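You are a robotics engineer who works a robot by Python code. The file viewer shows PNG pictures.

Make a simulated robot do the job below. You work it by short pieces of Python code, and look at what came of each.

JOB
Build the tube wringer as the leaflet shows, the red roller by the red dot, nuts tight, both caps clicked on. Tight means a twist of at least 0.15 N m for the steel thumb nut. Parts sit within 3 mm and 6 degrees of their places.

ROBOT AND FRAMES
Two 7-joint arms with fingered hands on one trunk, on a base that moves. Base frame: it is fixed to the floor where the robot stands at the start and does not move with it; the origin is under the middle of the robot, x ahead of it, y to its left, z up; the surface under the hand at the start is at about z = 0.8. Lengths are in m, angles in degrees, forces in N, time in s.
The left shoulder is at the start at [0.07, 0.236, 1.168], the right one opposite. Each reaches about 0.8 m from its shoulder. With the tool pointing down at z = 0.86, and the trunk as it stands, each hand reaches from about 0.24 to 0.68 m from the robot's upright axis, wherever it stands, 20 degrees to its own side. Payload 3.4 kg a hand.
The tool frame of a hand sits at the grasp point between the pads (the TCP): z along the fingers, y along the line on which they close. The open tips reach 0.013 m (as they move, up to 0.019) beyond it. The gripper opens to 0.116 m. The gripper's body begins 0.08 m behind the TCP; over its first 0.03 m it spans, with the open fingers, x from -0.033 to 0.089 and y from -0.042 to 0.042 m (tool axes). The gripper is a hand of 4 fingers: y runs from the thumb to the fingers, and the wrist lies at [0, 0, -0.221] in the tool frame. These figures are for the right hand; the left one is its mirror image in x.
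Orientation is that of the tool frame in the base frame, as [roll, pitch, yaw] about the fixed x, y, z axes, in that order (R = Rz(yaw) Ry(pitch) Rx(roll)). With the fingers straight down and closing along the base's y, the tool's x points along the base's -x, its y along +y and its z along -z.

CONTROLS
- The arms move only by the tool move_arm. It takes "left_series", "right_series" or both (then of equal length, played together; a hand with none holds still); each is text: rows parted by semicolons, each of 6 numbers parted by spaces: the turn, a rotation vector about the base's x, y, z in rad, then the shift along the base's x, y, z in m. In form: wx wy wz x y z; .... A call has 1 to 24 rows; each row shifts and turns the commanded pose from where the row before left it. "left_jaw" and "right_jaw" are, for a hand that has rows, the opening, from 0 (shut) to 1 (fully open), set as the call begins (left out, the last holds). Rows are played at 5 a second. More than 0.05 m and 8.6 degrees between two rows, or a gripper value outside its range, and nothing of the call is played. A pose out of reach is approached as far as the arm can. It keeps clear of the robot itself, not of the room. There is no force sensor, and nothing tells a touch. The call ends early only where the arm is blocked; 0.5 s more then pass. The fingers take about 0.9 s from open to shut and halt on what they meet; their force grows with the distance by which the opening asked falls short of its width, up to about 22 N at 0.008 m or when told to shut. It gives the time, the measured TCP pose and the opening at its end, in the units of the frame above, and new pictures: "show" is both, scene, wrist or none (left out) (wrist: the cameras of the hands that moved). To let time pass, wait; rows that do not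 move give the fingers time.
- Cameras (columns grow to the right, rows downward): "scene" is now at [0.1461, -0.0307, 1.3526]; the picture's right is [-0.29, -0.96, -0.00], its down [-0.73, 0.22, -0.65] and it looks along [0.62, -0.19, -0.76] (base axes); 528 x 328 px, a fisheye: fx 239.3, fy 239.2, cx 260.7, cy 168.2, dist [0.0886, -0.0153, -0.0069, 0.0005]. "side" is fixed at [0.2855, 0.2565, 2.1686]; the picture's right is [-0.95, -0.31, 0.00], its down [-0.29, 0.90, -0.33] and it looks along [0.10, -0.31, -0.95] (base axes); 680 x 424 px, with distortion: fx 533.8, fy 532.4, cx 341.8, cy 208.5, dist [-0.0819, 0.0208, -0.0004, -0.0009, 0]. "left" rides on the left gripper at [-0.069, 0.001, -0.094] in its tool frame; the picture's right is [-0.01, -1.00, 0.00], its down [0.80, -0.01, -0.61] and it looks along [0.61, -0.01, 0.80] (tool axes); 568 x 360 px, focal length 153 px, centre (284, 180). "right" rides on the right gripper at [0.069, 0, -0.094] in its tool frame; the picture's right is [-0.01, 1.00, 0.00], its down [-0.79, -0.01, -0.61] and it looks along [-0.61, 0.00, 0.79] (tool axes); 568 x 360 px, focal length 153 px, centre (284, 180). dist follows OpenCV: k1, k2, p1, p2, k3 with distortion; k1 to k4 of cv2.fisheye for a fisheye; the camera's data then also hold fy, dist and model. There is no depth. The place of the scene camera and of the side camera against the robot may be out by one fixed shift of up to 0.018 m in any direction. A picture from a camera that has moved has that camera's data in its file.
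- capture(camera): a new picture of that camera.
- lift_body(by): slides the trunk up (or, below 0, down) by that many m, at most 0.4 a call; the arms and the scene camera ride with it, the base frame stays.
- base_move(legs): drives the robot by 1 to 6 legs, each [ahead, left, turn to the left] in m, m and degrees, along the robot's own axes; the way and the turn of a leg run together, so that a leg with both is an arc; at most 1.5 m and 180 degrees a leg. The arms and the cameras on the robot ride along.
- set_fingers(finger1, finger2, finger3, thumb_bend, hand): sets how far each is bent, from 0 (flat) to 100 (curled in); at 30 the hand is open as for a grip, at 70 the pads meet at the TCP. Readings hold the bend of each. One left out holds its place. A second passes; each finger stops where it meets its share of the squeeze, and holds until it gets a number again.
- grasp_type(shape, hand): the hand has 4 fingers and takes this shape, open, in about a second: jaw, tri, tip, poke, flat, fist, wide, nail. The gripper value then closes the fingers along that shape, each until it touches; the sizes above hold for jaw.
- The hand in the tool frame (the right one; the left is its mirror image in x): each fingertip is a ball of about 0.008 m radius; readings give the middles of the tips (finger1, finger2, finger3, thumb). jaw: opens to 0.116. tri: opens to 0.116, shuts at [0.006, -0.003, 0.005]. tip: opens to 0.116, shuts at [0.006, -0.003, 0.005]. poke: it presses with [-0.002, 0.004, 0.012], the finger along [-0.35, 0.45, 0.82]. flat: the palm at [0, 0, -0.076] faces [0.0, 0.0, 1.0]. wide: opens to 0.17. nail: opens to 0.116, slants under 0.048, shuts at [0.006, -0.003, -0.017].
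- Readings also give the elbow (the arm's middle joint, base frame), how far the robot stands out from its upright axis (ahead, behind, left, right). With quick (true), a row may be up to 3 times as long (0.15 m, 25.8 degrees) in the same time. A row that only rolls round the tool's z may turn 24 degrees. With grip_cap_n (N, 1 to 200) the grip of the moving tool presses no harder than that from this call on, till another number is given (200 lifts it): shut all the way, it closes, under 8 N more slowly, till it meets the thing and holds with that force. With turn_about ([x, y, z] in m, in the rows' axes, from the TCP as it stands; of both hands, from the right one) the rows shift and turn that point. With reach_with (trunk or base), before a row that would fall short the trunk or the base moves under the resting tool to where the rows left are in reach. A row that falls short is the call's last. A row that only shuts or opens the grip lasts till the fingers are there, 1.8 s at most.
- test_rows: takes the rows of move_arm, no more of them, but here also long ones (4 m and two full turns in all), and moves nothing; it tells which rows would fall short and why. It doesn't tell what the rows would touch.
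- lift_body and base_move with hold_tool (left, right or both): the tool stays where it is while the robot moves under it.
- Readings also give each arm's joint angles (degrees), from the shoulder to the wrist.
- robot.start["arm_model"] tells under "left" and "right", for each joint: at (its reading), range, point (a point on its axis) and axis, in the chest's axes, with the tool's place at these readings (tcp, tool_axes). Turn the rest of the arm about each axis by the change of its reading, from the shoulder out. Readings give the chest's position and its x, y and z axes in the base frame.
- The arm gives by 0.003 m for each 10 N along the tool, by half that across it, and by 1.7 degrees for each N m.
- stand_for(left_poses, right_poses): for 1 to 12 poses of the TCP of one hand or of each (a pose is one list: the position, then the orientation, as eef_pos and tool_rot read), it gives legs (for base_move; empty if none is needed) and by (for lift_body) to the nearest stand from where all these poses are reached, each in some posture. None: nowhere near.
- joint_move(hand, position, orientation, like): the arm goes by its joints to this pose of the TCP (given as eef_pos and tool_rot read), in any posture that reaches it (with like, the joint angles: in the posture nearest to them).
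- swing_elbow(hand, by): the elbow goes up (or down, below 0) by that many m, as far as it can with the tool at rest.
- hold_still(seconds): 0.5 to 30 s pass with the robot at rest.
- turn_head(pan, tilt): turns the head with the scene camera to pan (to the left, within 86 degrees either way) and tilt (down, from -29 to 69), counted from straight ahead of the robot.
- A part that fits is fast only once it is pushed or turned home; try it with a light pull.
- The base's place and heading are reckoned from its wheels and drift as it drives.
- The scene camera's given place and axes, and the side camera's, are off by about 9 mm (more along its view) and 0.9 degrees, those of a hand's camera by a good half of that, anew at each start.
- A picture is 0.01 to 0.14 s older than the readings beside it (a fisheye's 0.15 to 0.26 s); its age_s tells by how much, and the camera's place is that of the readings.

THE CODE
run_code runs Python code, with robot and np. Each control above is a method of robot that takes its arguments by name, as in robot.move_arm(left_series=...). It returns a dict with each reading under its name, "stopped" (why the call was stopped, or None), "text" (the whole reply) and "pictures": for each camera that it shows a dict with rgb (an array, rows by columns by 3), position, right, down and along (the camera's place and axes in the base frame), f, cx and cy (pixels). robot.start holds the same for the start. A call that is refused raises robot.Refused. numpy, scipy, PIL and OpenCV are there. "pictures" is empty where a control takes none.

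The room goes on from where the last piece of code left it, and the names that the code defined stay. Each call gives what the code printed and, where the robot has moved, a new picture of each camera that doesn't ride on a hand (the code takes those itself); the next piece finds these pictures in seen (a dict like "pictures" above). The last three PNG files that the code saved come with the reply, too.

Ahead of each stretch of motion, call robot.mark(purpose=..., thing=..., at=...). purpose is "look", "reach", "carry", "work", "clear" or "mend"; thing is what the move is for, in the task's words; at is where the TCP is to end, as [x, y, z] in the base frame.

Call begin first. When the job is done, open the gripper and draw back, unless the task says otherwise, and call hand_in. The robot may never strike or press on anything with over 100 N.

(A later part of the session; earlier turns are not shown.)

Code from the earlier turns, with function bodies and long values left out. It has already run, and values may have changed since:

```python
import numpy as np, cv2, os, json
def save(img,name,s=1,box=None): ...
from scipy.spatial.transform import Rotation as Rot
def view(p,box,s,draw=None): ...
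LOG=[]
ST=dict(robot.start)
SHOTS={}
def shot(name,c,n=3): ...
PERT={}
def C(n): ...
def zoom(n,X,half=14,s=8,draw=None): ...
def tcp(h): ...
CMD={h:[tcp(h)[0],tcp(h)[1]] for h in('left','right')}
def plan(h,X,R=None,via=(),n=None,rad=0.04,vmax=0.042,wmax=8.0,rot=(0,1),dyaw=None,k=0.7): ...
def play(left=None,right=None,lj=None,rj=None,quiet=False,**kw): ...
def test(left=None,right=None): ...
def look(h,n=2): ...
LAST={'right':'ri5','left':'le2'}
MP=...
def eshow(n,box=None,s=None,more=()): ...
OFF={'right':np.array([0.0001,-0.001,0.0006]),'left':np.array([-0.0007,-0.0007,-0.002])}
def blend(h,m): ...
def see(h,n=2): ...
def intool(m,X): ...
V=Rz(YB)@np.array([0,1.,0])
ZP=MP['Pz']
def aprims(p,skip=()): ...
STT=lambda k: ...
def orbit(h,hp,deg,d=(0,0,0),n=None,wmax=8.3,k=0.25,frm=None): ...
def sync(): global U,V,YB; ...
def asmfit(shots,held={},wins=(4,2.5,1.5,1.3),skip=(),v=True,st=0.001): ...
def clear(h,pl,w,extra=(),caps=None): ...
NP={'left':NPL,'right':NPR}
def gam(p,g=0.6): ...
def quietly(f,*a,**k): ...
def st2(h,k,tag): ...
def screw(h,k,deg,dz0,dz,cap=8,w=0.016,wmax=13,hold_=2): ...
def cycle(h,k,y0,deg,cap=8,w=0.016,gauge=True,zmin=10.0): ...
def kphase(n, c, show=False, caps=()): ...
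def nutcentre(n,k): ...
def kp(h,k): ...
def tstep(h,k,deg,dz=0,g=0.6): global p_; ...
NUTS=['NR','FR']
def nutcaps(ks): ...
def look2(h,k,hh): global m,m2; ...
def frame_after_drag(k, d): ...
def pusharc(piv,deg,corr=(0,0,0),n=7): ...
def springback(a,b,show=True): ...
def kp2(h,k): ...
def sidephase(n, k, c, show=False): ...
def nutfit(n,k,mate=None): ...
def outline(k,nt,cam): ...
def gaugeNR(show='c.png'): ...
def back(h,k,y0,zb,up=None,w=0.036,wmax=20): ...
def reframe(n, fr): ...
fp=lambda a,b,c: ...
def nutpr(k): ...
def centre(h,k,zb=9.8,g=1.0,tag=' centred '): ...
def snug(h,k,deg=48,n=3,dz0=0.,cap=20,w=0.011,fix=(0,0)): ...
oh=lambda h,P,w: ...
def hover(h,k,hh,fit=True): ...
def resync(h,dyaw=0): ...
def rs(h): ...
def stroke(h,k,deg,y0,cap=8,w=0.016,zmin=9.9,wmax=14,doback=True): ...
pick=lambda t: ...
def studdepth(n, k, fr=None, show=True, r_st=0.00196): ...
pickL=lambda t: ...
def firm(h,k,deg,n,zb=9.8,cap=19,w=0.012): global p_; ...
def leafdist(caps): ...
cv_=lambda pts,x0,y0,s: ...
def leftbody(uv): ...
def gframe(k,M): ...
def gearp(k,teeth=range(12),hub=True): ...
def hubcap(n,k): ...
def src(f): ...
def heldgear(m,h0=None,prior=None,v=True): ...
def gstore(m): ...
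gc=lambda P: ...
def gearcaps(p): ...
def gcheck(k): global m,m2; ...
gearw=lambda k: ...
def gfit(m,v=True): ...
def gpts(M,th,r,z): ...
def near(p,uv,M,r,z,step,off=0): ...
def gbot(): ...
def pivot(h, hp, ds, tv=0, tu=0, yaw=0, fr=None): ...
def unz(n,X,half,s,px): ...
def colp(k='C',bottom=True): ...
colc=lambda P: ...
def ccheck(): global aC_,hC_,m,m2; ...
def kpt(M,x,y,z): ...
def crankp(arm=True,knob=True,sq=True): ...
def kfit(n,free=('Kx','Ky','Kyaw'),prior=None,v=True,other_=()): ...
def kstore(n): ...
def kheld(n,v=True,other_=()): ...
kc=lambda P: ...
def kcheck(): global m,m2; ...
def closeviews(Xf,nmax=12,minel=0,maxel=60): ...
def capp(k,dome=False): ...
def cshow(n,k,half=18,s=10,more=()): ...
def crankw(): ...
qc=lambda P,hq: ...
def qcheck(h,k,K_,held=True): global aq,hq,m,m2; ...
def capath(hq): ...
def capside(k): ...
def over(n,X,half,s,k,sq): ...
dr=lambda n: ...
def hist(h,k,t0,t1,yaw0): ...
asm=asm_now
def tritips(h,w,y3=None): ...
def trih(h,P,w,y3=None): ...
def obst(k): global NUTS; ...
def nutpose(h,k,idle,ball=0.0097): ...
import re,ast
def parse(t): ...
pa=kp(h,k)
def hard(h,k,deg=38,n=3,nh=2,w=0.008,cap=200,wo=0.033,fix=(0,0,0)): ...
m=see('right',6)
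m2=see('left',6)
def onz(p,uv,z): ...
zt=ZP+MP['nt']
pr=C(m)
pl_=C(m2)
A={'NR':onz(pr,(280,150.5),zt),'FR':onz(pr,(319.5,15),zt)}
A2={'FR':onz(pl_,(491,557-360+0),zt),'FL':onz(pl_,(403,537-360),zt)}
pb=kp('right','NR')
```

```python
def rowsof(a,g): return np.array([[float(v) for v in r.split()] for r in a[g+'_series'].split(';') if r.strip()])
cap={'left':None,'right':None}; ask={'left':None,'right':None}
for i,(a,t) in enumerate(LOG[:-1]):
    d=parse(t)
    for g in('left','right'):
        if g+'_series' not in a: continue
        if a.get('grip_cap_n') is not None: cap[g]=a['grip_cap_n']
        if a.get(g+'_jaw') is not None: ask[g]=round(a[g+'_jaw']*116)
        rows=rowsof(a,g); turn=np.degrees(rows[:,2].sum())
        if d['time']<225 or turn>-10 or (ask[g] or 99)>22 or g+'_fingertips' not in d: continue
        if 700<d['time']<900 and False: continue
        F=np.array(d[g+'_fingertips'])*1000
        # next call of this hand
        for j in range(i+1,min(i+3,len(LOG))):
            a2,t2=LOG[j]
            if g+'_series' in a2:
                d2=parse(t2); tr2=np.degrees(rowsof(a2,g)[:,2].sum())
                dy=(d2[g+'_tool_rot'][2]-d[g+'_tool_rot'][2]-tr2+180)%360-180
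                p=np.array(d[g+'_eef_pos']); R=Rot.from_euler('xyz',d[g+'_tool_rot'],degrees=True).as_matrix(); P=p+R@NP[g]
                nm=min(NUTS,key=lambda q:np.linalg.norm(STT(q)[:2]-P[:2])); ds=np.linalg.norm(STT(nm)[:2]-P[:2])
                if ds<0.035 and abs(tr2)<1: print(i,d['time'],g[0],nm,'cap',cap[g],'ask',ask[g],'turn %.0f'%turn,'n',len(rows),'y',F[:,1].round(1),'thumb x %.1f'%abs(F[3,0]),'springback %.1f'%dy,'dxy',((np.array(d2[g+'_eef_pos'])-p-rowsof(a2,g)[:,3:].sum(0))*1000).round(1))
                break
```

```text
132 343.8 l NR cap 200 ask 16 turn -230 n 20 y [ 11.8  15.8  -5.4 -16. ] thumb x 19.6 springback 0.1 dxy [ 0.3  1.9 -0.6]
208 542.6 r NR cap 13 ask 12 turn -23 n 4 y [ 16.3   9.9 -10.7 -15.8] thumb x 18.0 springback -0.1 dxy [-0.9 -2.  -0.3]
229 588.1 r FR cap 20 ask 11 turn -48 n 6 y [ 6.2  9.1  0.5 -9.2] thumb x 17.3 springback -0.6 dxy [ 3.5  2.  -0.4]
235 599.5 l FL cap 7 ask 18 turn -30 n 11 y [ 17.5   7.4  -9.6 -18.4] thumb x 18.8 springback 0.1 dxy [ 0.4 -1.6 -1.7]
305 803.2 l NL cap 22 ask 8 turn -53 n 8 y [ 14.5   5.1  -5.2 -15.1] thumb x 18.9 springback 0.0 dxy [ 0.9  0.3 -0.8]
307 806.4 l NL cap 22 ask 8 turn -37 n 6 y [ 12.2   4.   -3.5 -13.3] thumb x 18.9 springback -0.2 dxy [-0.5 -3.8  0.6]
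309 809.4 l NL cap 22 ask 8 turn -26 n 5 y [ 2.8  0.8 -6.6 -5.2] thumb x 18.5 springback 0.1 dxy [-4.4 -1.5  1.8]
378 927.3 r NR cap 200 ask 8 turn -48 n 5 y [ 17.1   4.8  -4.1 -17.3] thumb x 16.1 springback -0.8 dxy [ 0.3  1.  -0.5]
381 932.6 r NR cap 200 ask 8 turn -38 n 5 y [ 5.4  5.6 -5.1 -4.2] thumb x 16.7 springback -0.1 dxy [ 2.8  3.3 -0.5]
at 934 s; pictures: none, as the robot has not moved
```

```python
cap={'left':None,'right':None}; ask={'left':None,'right':None}; prev={'left':None,'right':None}; tp=0
for i,(a,t) in enumerate(LOG):
    d=parse(t); dt=d['time']-tp; tp=d['time']
    for g in('left','right'):
        if g+'_series' not in a: continue
        if a.get('grip_cap_n') is not None: cap[g]=a['grip_cap_n']
        if a.get(g+'_jaw') is not None: ask[g]=round(a[g+'_jaw']*116)
        rows=rowsof(a,g); turn=np.degrees(rows[:,2].sum())
        if d['time']<500 or (ask[g] or 99)>16 or g+'_fingertips' not in d or (cap[g] or 0)<10: continue
        F=np.array(d[g+'_fingertips'])*1000
        p=np.array(d[g+'_eef_pos']); R=Rot.from_euler('xyz',d[g+'_tool_rot'],degrees=True).as_matrix(); P=p+R@NP[g]
        nm=min(NUTS,key=lambda q:np.linalg.norm(STT(q)[:2]-P[:2])); ds=np.linalg.norm(STT(nm)[:2]-P[:2])
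        if ds<0.035 and P[2]<0.915: print(i,d['time'],'dt %.1f'%dt,g[0],nm,'cap',cap[g],'ask',ask[g],'rows',np.degrees(rows[:,2]).round(0).astype(int).tolist(),'y',F[:,1].round(1),'z',F[[0,3],2].round(1),'thumb x %.1f'%abs(F[3,0]),'ball %.1f'%((P[2]-ZP)*1000))
```

```text
187 501.7 dt 1.9 r NR cap 13 ask 12 rows [-5, -6, -7, -7, -6, -5] y [ 15.3   9.1  -8.7 -14.4] z [4.8 4.8] thumb x 17.9 ball 9.6
188 504.2 dt 2.5 r NR cap 13 ask 12 rows [-5, -6, -7, -7, -7, -7, -6, -5] y [ 13.9   7.8  -8.9 -13.9] z [4.3 4.2] thumb x 19.6 ball 8.4
190 509.4 dt 0.9 r NR cap 13 ask 12 rows [0, 0] y [ 15.6   6.8  -6.6 -14.8] z [3.7 3.8] thumb x 18.1 ball 8.3
191 510.9 dt 1.5 r NR cap 13 ask 12 rows [-5, -6, -6, -5] y [ 15.6   6.3  -6.7 -16.1] z [3.7 5.3] thumb x 17.9 ball 8.8
192 512.3 dt 1.4 r NR cap 13 ask 12 rows [-5, -6, -6, -5] y [ 14.8   9.   -9.1 -15. ] z [5.1 5.7] thumb x 19.2 ball 8.6
193 514.2 dt 1.9 r NR cap 13 ask 12 rows [-5, -6, -7, -7, -6, -5] y [ 16.3   9.8 -10.4 -15. ] z [5.1 5.7] thumb x 19.2 ball 9.3
194 516.0 dt 1.8 r NR cap 13 ask 12 rows [-5, -6, -7, -7, -6, -5] y [ 16.3  10.9 -11.5 -15. ] z [5.1 5.7] thumb x 19.2 ball 8.6
195 517.3 dt 1.3 r NR cap 13 ask 12 rows [-4, -4] y [ 15.1  10.9 -12.  -14.1] z [4.9 5.3] thumb x 19.8 ball 10.8
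196 519.4 dt 2.1 r NR cap 13 ask 12 rows [-4, -4] y [ 15.1  11.9 -12.9 -14.1] z [6.  5.3] thumb x 19.8 ball 9.2
207 541.0 dt 1.9 r NR cap 13 ask 12 rows [0, 0, -5, -6, -6, -5] y [ 14.9   3.6  -5.3 -15.6] z [4.2 2.9] thumb x 18.4 ball 7.8
208 542.6 dt 1.6 r NR cap 13 ask 12 rows [-5, -6, -6, -5] y [ 16.3   9.9 -10.7 -15.8] z [5.1 4.8] thumb x 18.0 ball 8.9
210 546.0 dt 2.0 r NR cap 19 ask 11 rows [0, 0, 0, -5, -6, -6, -5] y [ 16.5   5.4  -6.  -12.6] z [4.7 4.4] thumb x 18.1 ball 10.3
211 548.0 dt 2.0 r NR cap 19 ask 11 rows [-5, -5] y [ 16.5   8.8  -9.  -14.3] z [4.7 4.2] thumb x 18.2 ball 9.6
212 549.6 dt 1.6 r NR cap 19 ask 11 rows [-5, -7, -7, -5] y [ 14.8   5.2  -6.2 -14.6] z [3.9 2.9] thumb x 19.0 ball 9.1
215 554.0 dt 1.2 r NR cap 19 ask 11 rows [0, 0, 0] y [ 14.3   3.1  -4.6 -13.1] z [4.3 2.8] thumb x 17.9 ball 8.1
216 556.0 dt 2.0 r NR cap 19 ask 11 rows [-5, -5] y [ 16.3   8.2  -7.5 -15.2] z [5.7 5.4] thumb x 18.3 ball 8.5
220 570.3 dt 3.9 r NR cap 20 ask 11 rows [0, 0, -5, -6, -6, -5] y [ 14.8   5.5  -6.5 -14.8] z [3.6 4.2] thumb x 18.5 ball 9.1
221 571.6 dt 1.3 r NR cap 20 ask 11 rows [-5, -5] y [ 14.3   5.5  -6.5 -14.8] z [4.1 4.2] thumb x 18.5 ball 9.3
225 581.3 dt 2.0 r FR cap 20 ask 11 rows [0, 0, 0, -6, -7, -7, -6] y [ 14.8   3.7  -4.7 -14.1] z [2.7 3.6] thumb x 17.6 ball 8.6
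226 583.0 dt 1.7 r FR cap 20 ask 11 rows [-5, -5] y [ 15.5   9.9 -10.2 -14. ] z [4.  4.6] thumb x 18.8 ball 8.3
229 588.1 dt 1.7 r FR cap 20 ask 11 rows [0, 0, 0, -16, -16, -16] y [ 6.2  9.1  0.5 -9.2] z [1.6 2.5] thumb x 17.3 ball 9.3
305 803.2 dt 2.4 l NL cap 22 ask 8 rows [0, 0, 0, -11, -11, -11, -11, -11] y [ 14.5   5.1  -5.2 -15.1] z [4.7 4.4] thumb x 18.9 ball 9.8
307 806.4 dt 1.8 l NL cap 22 ask 8 rows [0, 0, 0, -12, -12, -12] y [ 12.2   4.   -3.5 -13.3] z [3.1 3.5] thumb x 18.9 ball 7.7
309 809.4 dt 1.5 l NL cap 22 ask 8 rows [0, 0, 0, -13, -13] y [ 2.8  0.8 -6.6 -5.2] z [-1.5  0.8] thumb x 18.5 ball 5.8
378 927.3 dt 2.7 r NR cap 200 ask 8 rows [0, 0, -16, -16, -16] y [ 17.1   4.8  -4.1 -17.3] z [5.6 4.3] thumb x 16.1 ball 10.8
381 932.6 dt 2.1 r NR cap 200 ask 8 rows [0, 0, -13, -13, -13] y [ 5.4  5.6 -5.1 -4.2] z [2.  0.2] thumb x 16.7 ball 7.8
at 934 s; pictures: none, as the robot has not moved
```

```python
cap={'left':None,'right':None}; ask={'left':None,'right':None}; tp=0
for i,(a,t) in enumerate(LOG):
    d=parse(t); dt=d['time']-tp; tp=d['time']
    for g in('left',):
        if g+'_series' not in a: continue
        if a.get('grip_cap_n') is not None: cap[g]=a['grip_cap_n']
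        if a.get(g+'_jaw') is not None: ask[g]=round(a[g+'_jaw']*116)
        rows=rowsof(a,g); turn=np.degrees(rows[:,2].sum())
        if not(590<d['time']<815) or (ask[g] or 99)>22: continue
        F=np.array(d[g+'_fingertips'])*1000
        p=np.array(d[g+'_eef_pos']); R=Rot.from_euler('xyz',d[g+'_tool_rot'],degrees=True).as_matrix(); P=p+R@NP[g]
        nm=min(NUTS,key=lambda q:np.linalg.norm(STT(q)[:2]-P[:2])); ds=np.linalg.norm(STT(nm)[:2]-P[:2])
        print(i,d['time'],'dt %.1f'%dt,nm,'%.0f'%(ds*1000),'cap',cap[g],'ask',ask[g],'turn %.0f/%d'%(turn,len(rows)),'y',F[:,1].round(1),'ball %.1f'%((P[2]-ZP)*1000))
```

```text
233 595.3 dt 1.4 FL 125 cap 7 ask 18 turn 0/2 y [ 19.4   7.4  -9.6 -18.4] ball -79.1
234 596.8 dt 1.5 FL 123 cap 7 ask 18 turn 0/4 y [ 19.7   7.4  -9.6 -18.4] ball -51.9
235 599.5 dt 2.7 FL 8 cap 7 ask 18 turn -30/11 y [ 17.5   7.4  -9.6 -18.4] ball 24.5
236 601.1 dt 1.6 FL 10 cap 7 ask 18 turn 0/7 y [ 17.5   7.4  -9.6 -18.4] ball 14.0
237 602.0 dt 0.9 FL 9 cap 7 ask 18 turn 0/2 y [ 17.5   7.4  -9.6 -17. ] ball 14.0
238 605.7 dt 3.7 FL 9 cap 7 ask 18 turn -105/16 y [ 17.9   7.4  -9.6 -18.1] ball 12.2
241 615.2 dt 3.2 FL 45 cap 7 ask 17 turn -127/13 y [ 16.2  17.4 -18.  -16.8] ball 11.3
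243 622.4 dt 4.5 FL 47 cap 8 ask 16 turn -127/13 y [ 16.2  17.5 -19.  -16.5] ball 12.3
245 628.1 dt 3.1 FL 45 cap 8 ask 16 turn -127/13 y [  7.9  18.5 -18.4 -11. ] ball 11.3
247 634.0 dt 3.3 FL 48 cap 8 ask 16 turn -127/13 y [ 15.9  17.  -18.9 -16. ] ball 12.0
249 639.7 dt 3.1 FL 47 cap 8 ask 16 turn -127/13 y [ 15.9  16.9 -17.6 -16.7] ball 10.6
251 645.7 dt 3.2 FL 47 cap 8 ask 16 turn -127/13 y [  6.7  18.  -18.1  -9.8] ball 10.0
253 651.4 dt 3.1 FL 46 cap 8 ask 16 turn -127/13 y [  8.1  18.6 -17.2 -11. ] ball 10.7
255 657.0 dt 3.0 FL 45 cap 8 ask 16 turn -127/13 y [  5.9  18.  -18.3 -11.8] ball 9.7
257 662.8 dt 3.1 FL 46 cap 8 ask 16 turn -127/13 y [  5.2  17.6 -18.3 -11.2] ball 10.7
259 668.5 dt 3.1 FL 45 cap 8 ask 16 turn -127/13 y [  7.6  18.7 -16.9 -10.3] ball 10.4
261 674.9 dt 3.2 FL 48 cap 8 ask 16 turn -127/13 y [ 16.3  15.7 -16.3 -15.5] ball 9.4
263 682.6 dt 4.0 FL 45 cap 8 ask 16 turn -127/13 y [ 15.4  17.1 -16.7 -15.8] ball 10.5
265 689.1 dt 3.9 FL 42 cap 8 ask 16 turn -127/13 y [ 15.5  17.6 -17.8 -16.3] ball 10.5
267 698.7 dt 7.0 FL 42 cap 19 ask 12 turn -54/8 y [  3.3  16.6 -17.5  -7.8] ball 8.5
269 701.8 dt 1.9 FL 43 cap 22 ask 8 turn -37/6 y [  3.6  14.5 -14.3  -8.8] ball 8.6
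271 704.8 dt 1.7 FL 45 cap 22 ask 8 turn -26/5 y [  3.7  17.4 -17.2  -8.1] ball 9.5
276 713.8 dt 1.7 FL 384 cap 7 ask 18 turn 0/2 y [ 18.    9.4  -9.  -17.3] ball -80.3
277 715.2 dt 1.4 FL 385 cap 7 ask 18 turn 0/4 y [ 17.5  13.1 -13.1 -17.3] ball -50.3
278 720.4 dt 5.2 NL 12 cap 7 ask 18 turn 0/18 y [ 19.   16.1 -16.  -18.2] ball 25.3
279 721.2 dt 0.8 NL 7 cap 7 ask 18 turn 0/2 y [ 19.   14.4 -14.4 -18.2] ball 21.0
280 723.0 dt 1.8 NL 9 cap 7 ask 18 turn 0/6 y [ 18.1  14.2 -14.4 -18.2] ball 14.6
281 727.7 dt 4.7 NL 9 cap 7 ask 18 turn -126/20 y [ 18.1  15.2 -14.8 -17. ] ball 12.9
283 733.4 dt 3.2 NL 9 cap 8 ask 16 turn -127/13 y [ 18.7   7.2  -7.8 -18.1] ball 11.4
285 739.2 dt 3.1 NL 9 cap 8 ask 16 turn -127/13 y [ 17.6   6.6  -7.2 -17.6] ball 11.6
287 745.9 dt 4.1 NL 8 cap 8 ask 16 turn -127/13 y [ 17.7   6.8  -9.2 -18.4] ball 12.2
289 752.9 dt 3.8 NL 8 cap 8 ask 16 turn -127/13 y [ 17.1   7.7  -6.9 -17.8] ball 9.5
291 759.3 dt 3.8 NL 10 cap 8 ask 16 turn -127/13 y [ 19.3   6.7  -8.1 -17.8] ball 9.8
293 765.0 dt 3.1 NL 10 cap 8 ask 16 turn -127/13 y [ 15.2   8.6  -9.3 -15.3] ball 8.2
295 770.8 dt 3.2 NL 8 cap 8 ask 16 turn -127/13 y [ 18.9   8.   -6.6 -18.2] ball 9.8
297 777.3 dt 3.2 NL 9 cap 8 ask 16 turn -127/13 y [ 17.8   9.7  -8.7 -17.8] ball 9.5
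299 784.4 dt 3.8 NL 7 cap 8 ask 16 turn -127/13 y [ 16.3  10.2  -9.8 -13.5] ball 8.5
301 791.0 dt 4.0 NL 10 cap 8 ask 16 turn -127/13 y [ 18.5   6.8  -7.5 -17.6] ball 10.3
303 798.0 dt 3.5 NL 11 cap 8 ask 16 turn -127/13 y [ 17.   14.8 -14.6 -15.5] ball 9.3
305 803.2 dt 2.4 NL 9 cap 22 ask 8 turn -53/8 y [ 14.5   5.1  -5.2 -15.1] ball 9.8
307 806.4 dt 1.8 NL 12 cap 22 ask 8 turn -37/6 y [ 12.2   4.   -3.5 -13.3] ball 7.7
309 809.4 dt 1.5 NL 10 cap 22 ask 8 turn -26/5 y [ 2.8  0.8 -6.6 -5.2] ball 5.8
at 934 s; pictures: none, as the robot has not moved
```

```python
h='right';k='FR'
rs(h)
print(OFF[h]*1000, CMD[h][0], tcp(h)[0])
c,R=CMD[h]
pF,RF=nutpose(h,k,305,0.026)
pF=pF+RF@np.array([0.001,0,0])
dyaw=(np.degrees(Rot.from_matrix(RF@R.T).as_rotvec())[2]); print('dyaw',dyaw)
up=c+[0,0,0.024]
mid=(up+pF)/2-V*0.012+[0,0,0.004]
pl=plan(h,pF,RF,via=[up,mid],rad=0.012,dyaw=dyaw,rot=(0.16,1))
o=asm()
print(len(pl),clear(h,pl,0.033,caps=o))
test(right=pl)
o=obst(k)
for idle in (310,305,290,275,267,260):
    p,Rr=nutpose(h,k,idle,0.0097); print(idle,clear(h,[(p,Rr)],0.033,caps=o),clear(h,[(p,Rr)],0.02,caps=o))
```

```text
[0.111  0.3048 0.5117] [ 0.4199 -0.2525  0.9089] [ 0.42   -0.2515  0.9098]
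dyaw 108.37221793845768
22 [3, 3, 5, 8, 12, 14, 13, 12, 12, 11, 11, 11, 11, 10, 9, 8, 8, 9, 10, 11, 12, 12]
every row is in reach
right fingertips at the last pose, as now bent (base frame): [[0.533, -0.239, 0.925], [0.552, -0.272, 0.924], [0.509, -0.297, 0.924], [0.49, -0.264, 0.924]]
310 [28] [30]
305 [26] [29]
290 [21] [25]
275 [18] [21]
267 [16] [18]
260 [13] [16]
at 934 s; pictures: scene, side
```

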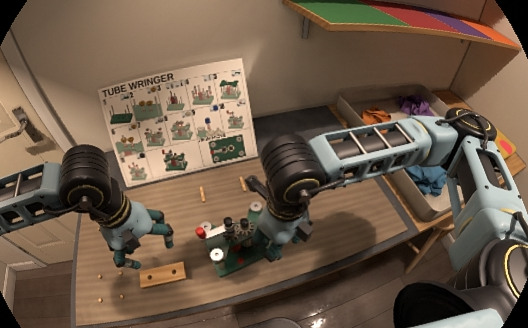

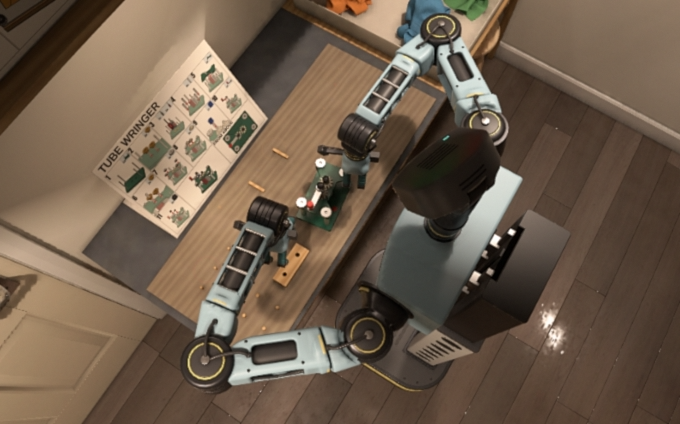

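```python
robot.mark(purpose='reach',thing='thumb nut',at=[float(v) for v in (pF-[0,0,0.0165]).round(4)])
r=play(right=pl,quiet=True)
h='right';k='FR'
rs(h); st2(h,k,'hover'); pa=kp(h,k); n0=LAST[h]
save(zoom(gam(C(LAST[h])),STT(k),70,5),'a.png')
```

```text
["right joints allow a turn about the tool's z of: [320.0, -20.0]"]
Traceback (most recent call last):
  File "code232", line 5, in look2
    m2=see('left',4); m=see('right',4); held={h:nutcap(hh)} if hh is not None else {}
  File "code39", line 10, in see
    def see(h,n=2): return blend(h,look(h,n))
                                   ~~~~^^^^^
  File "code20", line 11, in look
    NS[0]+=1; name=h[:2]+'%03d_'%NS[0]; shot(name,h,n); LAST[h]=name; return name
                                        ~~~~^^^^^^^^^^
  File "code6", line 12, in shot
    p=cap(c,n); p['cam']=c; p['st']={k:v for k,v in ST.items() if k not in('pictures','arm_model','text')}
TypeError: 'dict' object is not callable
at 939 s; pictures: scene, side
```

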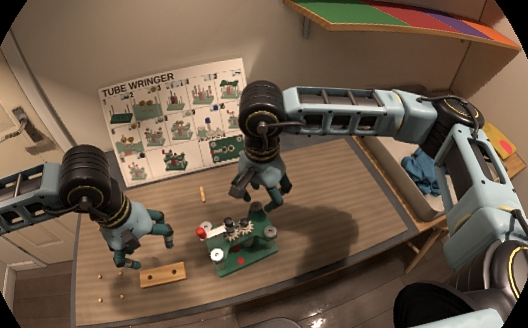

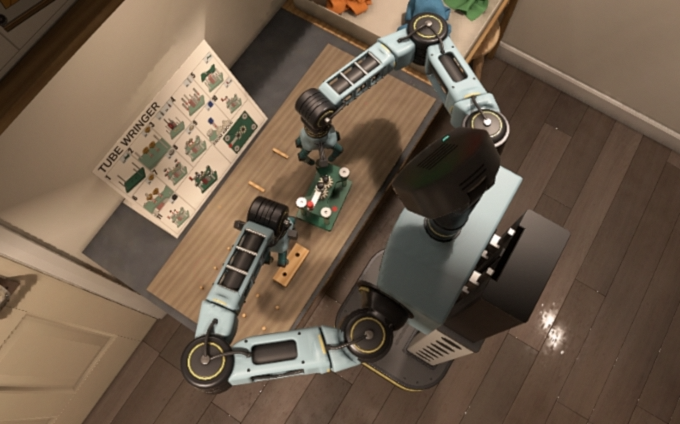

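```python
import linecache,types
names=['cap','ask','prev','tp','old','A','A2','pr','pl_','zt','o','up','mid','d','N','x','rows','turn','nm','ds','P','F','parse','onz','hard','t','a','i','j','g','dy','dt','dx','tr2','rowsof','d2','a2','t2','kk','n','p','R','c','r','k','h','f','tgt','c1','pa','pb','n0','idle','dyaw','Rr','pF','RF']
found={}
for key in sorted([q for q in linecache.cache if re.match(r'code\d+$',q)],key=lambda s:int(s[4:])):
    L=linecache.getlines(key)
    for li,l in enumerate(L):
        mm=re.match(r'def (\w+)\(',l)
        if mm and mm.group(1) in names: found.setdefault(mm.group(1),[]).append((key,li))
print(found)
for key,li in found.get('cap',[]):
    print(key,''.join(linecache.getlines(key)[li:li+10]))
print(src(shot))
```

```text
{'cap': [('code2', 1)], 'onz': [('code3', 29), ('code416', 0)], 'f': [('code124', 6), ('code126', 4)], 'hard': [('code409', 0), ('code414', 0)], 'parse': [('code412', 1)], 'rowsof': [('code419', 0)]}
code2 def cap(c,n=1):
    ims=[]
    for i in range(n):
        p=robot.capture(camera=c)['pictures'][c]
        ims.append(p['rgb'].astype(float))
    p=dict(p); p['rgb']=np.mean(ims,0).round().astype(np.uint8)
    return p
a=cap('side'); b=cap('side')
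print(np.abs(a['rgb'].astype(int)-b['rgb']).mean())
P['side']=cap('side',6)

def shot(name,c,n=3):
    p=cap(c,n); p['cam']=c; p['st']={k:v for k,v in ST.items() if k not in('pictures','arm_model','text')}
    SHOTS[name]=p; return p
at 939 s; pictures: none, as the robot has not moved
```

```python
def cap(c,n=1):
    ims=[]
    for i in range(n):
        p=robot.capture(camera=c)['pictures'][c]
        ims.append(p['rgb'].astype(float))
    p=dict(p); p['rgb']=np.mean(ims,0).round().astype(np.uint8)
    return p
L=linecache.getlines('code3'); blk=[L[29]]
for l in L[30:]:
    if l.startswith((' ','\t')): blk.append(l)
    else: break
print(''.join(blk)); exec(''.join(blk),globals())
h='right';k='FR'
rs(h); st2(h,k,'hover'); pa=kp(h,k); n0=LAST[h]
save(zoom(gam(C(LAST[h])),STT(k),70,5),'a.png')
```

```text
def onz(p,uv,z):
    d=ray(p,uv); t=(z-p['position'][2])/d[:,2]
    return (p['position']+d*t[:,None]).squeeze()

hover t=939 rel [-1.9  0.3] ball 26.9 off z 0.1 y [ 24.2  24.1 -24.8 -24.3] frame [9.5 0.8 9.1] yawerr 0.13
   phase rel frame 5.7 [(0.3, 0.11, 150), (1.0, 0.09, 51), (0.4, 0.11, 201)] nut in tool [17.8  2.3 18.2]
at 939 s; pictures: scene, side, a.png
```

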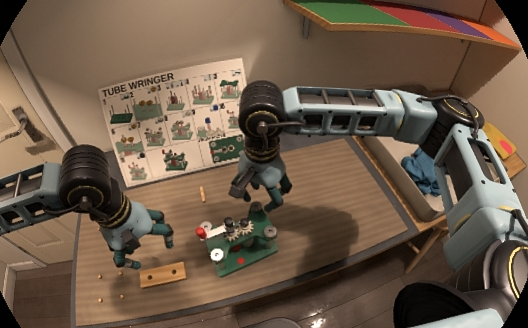

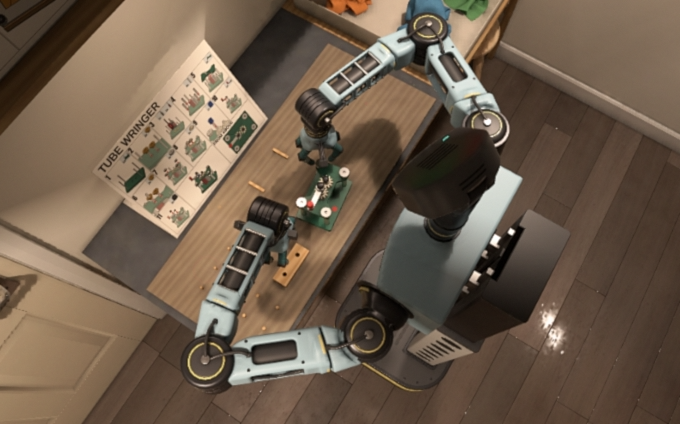

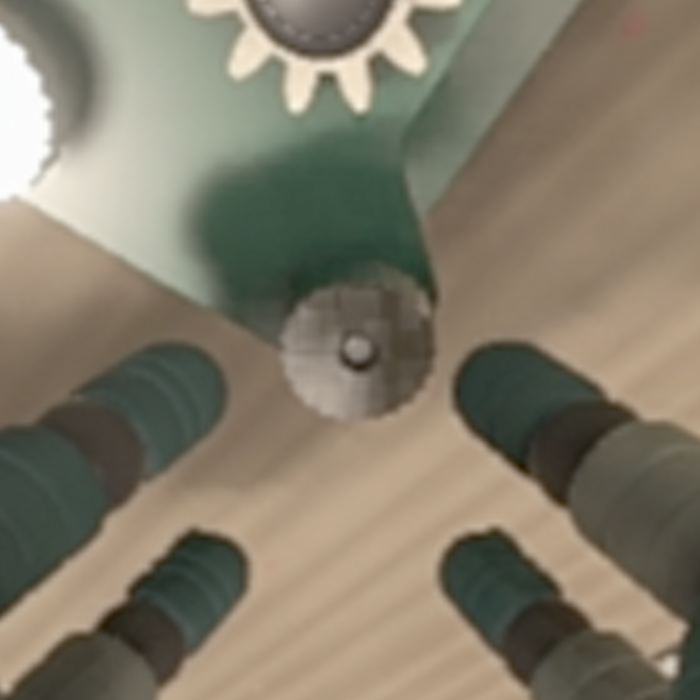

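```python
c,R=CMD[h]
tgt=c+np.array([0,0,-0.0166])+R@np.array([-0.0003,0.0019,0])
r=play(right=plan(h,tgt,n=3),quiet=True)
rs(h); st2(h,k,'down'); pa2=kp(h,k); n0=LAST[h]
save(zoom(gam(C(LAST[h])),STT(k),60,6),'a.png')
```

```text
["right joints allow a turn about the tool's z of: [320.0, -20.0]"]
down t=940 rel [ 1.3 -0.1] ball 11.1 off z 0.9 y [ 24.2  24.1 -24.8 -24.3] frame [9.8 0.9 9.1] yawerr 0.06
   phase rel frame 5.8 [(0.7, 0.11, 160), (14.9, 0.1, 59), (0.5, 0.1, 219)] nut in tool [20.3 -0.3  2.5]
at 940 s; pictures: scene, side, a.png
```

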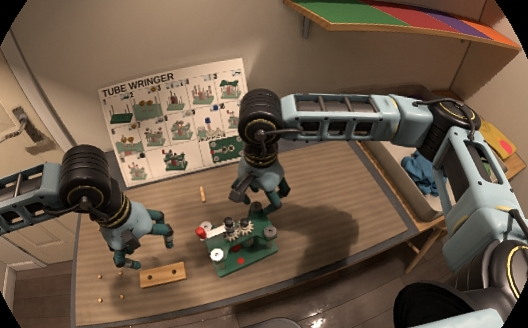

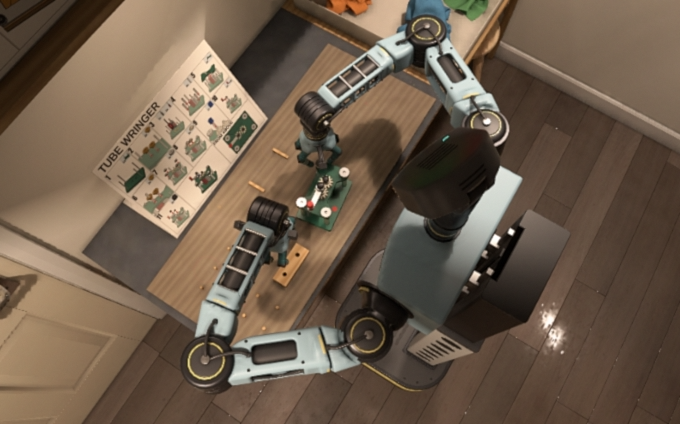

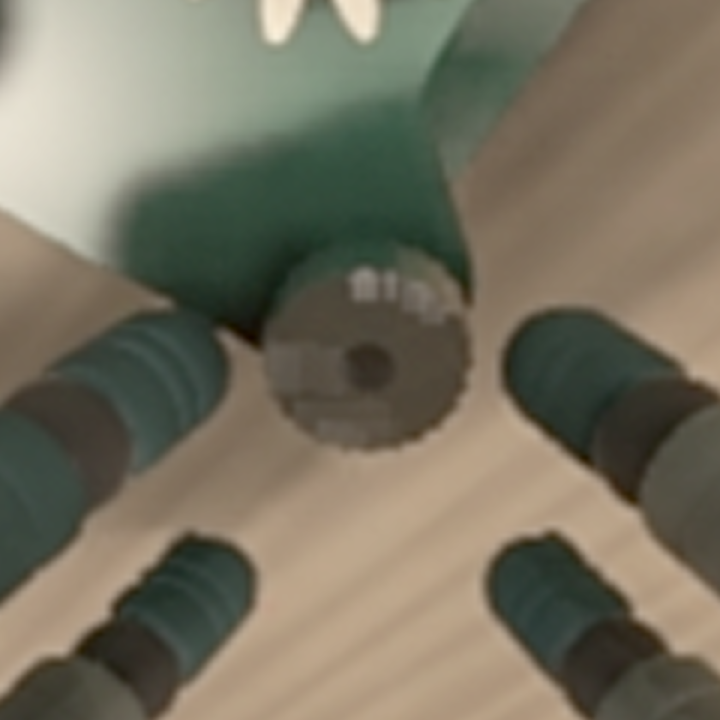

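```python
c,R=CMD[h]
c1=c+R@np.array([0.0021,-0.0001,0.0006])
robot.mark(purpose='work',thing='thumb nut',at=[float(v) for v in orbit(h,NP[h],-38,frm=(c1,R))[-1][0].round(4)])
r=play(right=[(c1,R)],quiet=True)
n0=look(h,4); xx=intool(n0,nutcentre(n0,k))*1000; print(xx.round(1), ST['time'])
pa=kp(h,k)
if 17.2<xx[0]<18.8 and abs(xx[1])<1.1:
    hard(h,k,deg=38,n=2,nh=2)
    rs(h); st2(h,k,'open'); pb=kp(h,k); print('moved mod 15',(pa-pb+2)%15-2)
    save(np.hstack([zoom(gam(C(n0)),STT(k),32,9),zoom(gam(C(LAST[h])),STT(k),32,9)]),'a.png')
```

```text
["right joints allow a turn about the tool's z of: [320.0, -20.0]"]
[17.   1.   1.6] 941.0
   phase rel frame 5.4 [(15.0, 0.14, 160), (0.6, 0.15, 44), (0.1, 0.14, 204)] nut in tool [17.   1.   1.6]
at 941 s; pictures: scene, side
```

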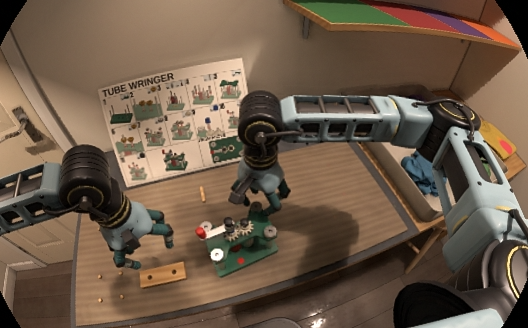

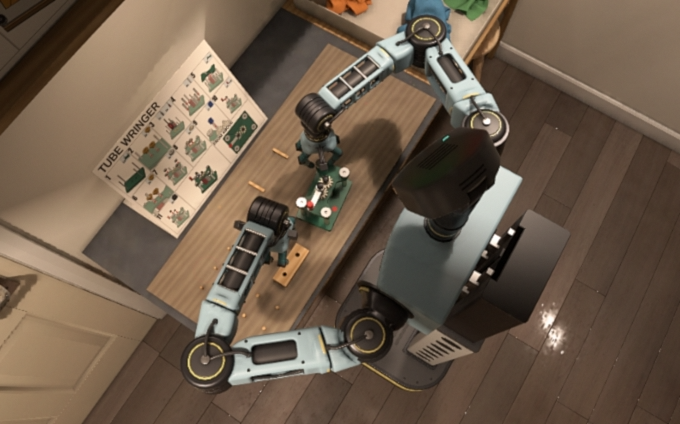

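```python
hard(h,k,deg=38,n=2,nh=3,fix=(-0.9,0.6,0))
rs(h); st2(h,k,'open'); pb=kp(h,k); print('moved mod 15',(5.6-pb+2)%15-2)
save(np.hstack([zoom(gam(C(n0)),STT(k),32,9),zoom(gam(C(LAST[h])),STT(k),32,9)]),'a.png')
```

```text
held t=944.9: lag deg [0.03 0.2  0.4 ] off [0.6 3.6 1. ] x [ 18.9 -19.6 -19.3  19.4] y [ 7.5  4.8 -3.9 -6.6] z [ 1.4 -0.2  0.3  1.3] None
open: lag [-0.07  0.21  0.4 ] off [-0.4  1.2  1.4]
open t=946 rel [-1.2  8.2] ball 9.9 off z 1.1 y [ 25.3  24.1 -23.6 -25.4] frame [13.3 -1.7  5. ] yawerr 0.42
   phase rel frame 6.1 [(11.7, 0.07, 54), (11.7, 0.17, 55), (11.7, 0.12, 110)] nut in tool [ 9.2 -0.1  1.7]
moved mod 15 -0.48454493965782497
at 947 s; pictures: scene, side, a.png
```

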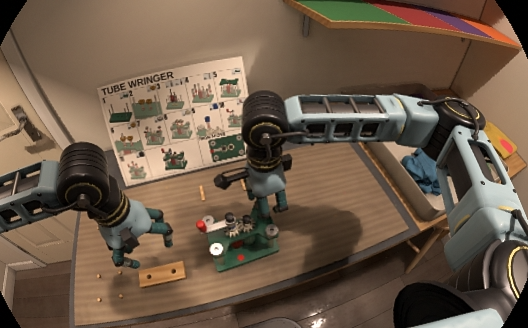

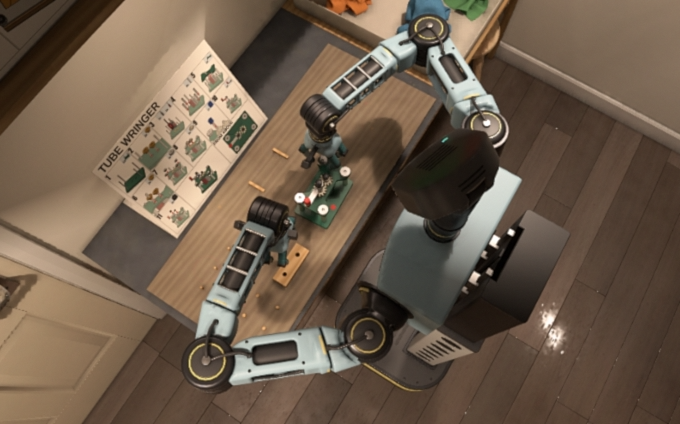

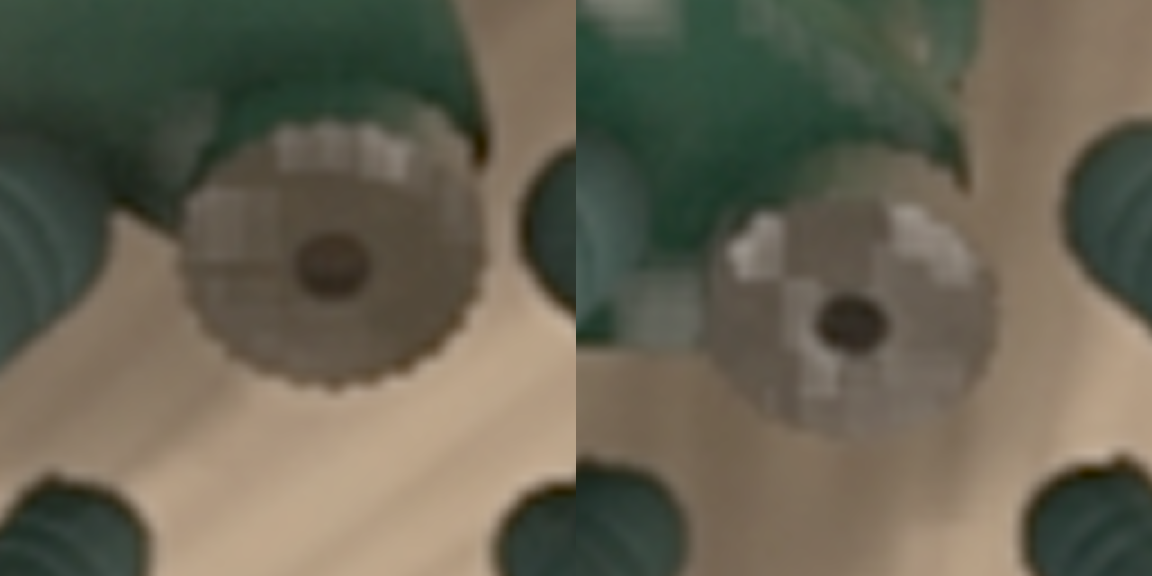

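```python
asmfit([m,m2],wins=(4,2.5,1.5,1.3),v=True)
save(eshow(m),'a.png')
save(view(C(m),(60,0,508,280),2.5),'b.png')
print(LOG[-2][0]); print(LOG[-2][1])
```

```text
bx=489.67(0.75) by=-192.92(0.77) byaw=-9.40(0.17)
ri672_ pert [ 0.34  1.83 -0.49] [ 0.02 -0.03 -0.01] sd [0.74 0.77 0.42] pw:27/0.61 psh:23/0.26 eu1:50/0.37
le671_ pert [-0.34 -1.83  3.1 ] [-0.12  0.04  0.02] sd [0.74 0.77 0.53] pw:14/0.94 pa:1/0.31 psh:13/0.24 eu1:58/0.20 ev1:9/0.06 ev-1:9/0.70
frame: shift [13.2 -1.8] turn 5.0
{'grip_cap_n': 200, 'quick': True, 'right_series': '0.000000 0.000000 0.000000 0.000965 -0.000489 0.000000; 0.000000 0.000000 0.000000 0.000000 0.000000 0.000000; 0.000000 0.000000 0.000000 0.000000 0.000000 0.000000; 0.000000 -0.000000 -0.331613 -0.005897 -0.002135 -0.000100; 0.000000 -0.000000 -0.331613 -0.006271 -0.000099 -0.000100', 'right_jaw': 0.06896551724137931}
time: 944.9
left_eef_pos: [0.531, -0.0116, 0.9262]
left_tool_rot: [-179.6, -0.3, -171.9]
left_gripper_width: 0.0596
left_shape: jaw
left_bend: [49.0, 49.0, 50.0, 50.0]
left_fingertips: [[-0.0184, 0.0372, 0.0043], [0.0188, 0.038, 0.0043], [0.0189, -0.0382, 0.0056], [-0.0187, -0.038, 0.0056]]
left_joint angles: [98.1, 49.1, -101.5, 128.9, -89.2, 82.1, 10.9]
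left_elbow: [0.5142, 0.2905, 1.1885]
right_eef_pos: [0.5114, -0.2644, 0.912]
right_tool_rot: [-179.8, 0.0, 81.8]
right_gripper_width: 0.0112
right_shape: tri
right_bend: [71.0, 73.0, 73.0, 67.0]
right_fingertips: [[0.0189, 0.0075, 0.0014], [-0.0196, 0.0048, -0.0002], [-0.0193, -0.0039, 0.0003], [0.0194, -0.0066, 0.0013]]
right_joint angles: [84.1, 43.3, -89.7, 118.1, -95.6, 88.7, -110.7]
right_elbow: [0.3361, -0.5176, 1.1442]
right joints allow a turn about the tool's z of: [280.0, -60.0]
trunk travel left (down, up): [-0.676, 0.264]
robot x, y, heading: [0.1528, -0.0572, -13.8]
stands out: [0.451, 0.263, 0.492, 0.461]
chest position: [0.1575, -0.0573, 1.1659]
chest axes: [[0.9713, -0.2379, -0.0034], [0.2379, 0.9713, -0.0017], [0.0037, 0.0009, 1.0]]
head pan, tilt: [-16.9, 49.6]
at 947 s; pictures: a.png, b.png
```

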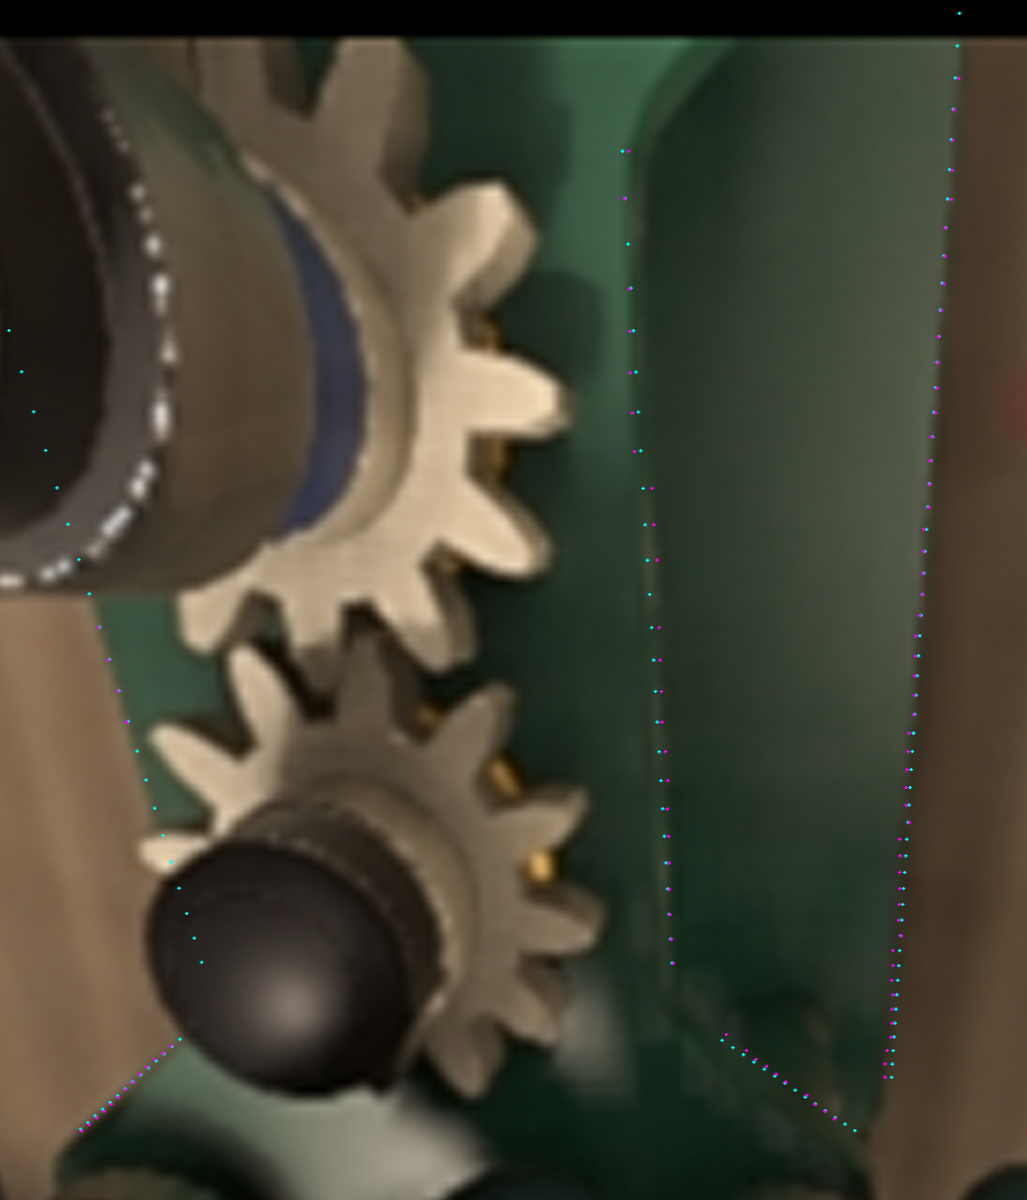

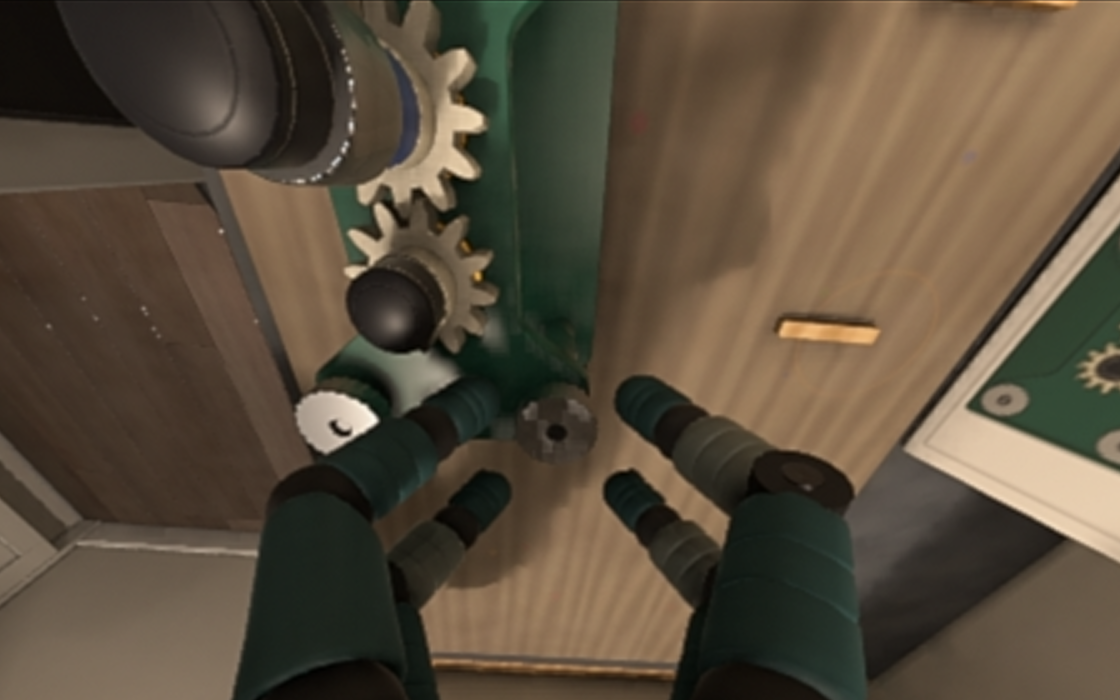

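```python
m2=see('left',6); m=see('right',6)
for n_ in (m,m2):
    sv=dict(MP); PERT[n_][:]=0
    asmfit([n_],wins=(9,7,5,3,2,1.3),v=True)
    save(eshow(n_),'a.png' if n_==m else 'b.png')
    MP.update(sv); quietly(sync)
```

```text
bx=489.25(1.01) by=-194.83(1.02) byaw=-9.46(0.20)
ri674_ pert [ 0.02  0.08 -0.43] [-0.01 -0.02 -0.  ] sd [0.98 0.98 0.41] pw:26/0.65 psh:22/0.27 eu1:50/0.34
frame: shift [12.8 -3.7] turn 4.9
bx=490.94(1.09) by=-188.31(1.17) byaw=-9.83(0.25)
le673_ pert [-0.05 -0.18 -0.71] [0.01 0.   0.  ] sd [0.98 0.98 0.66] pw:24/0.35 pa:3/0.27 pb:4/0.26 eu1:57/0.14 ev1:9/0.10 ev-1:11/0.76
frame: shift [14.5  2.8] turn 4.6
at 947 s; pictures: a.png, b.png
```

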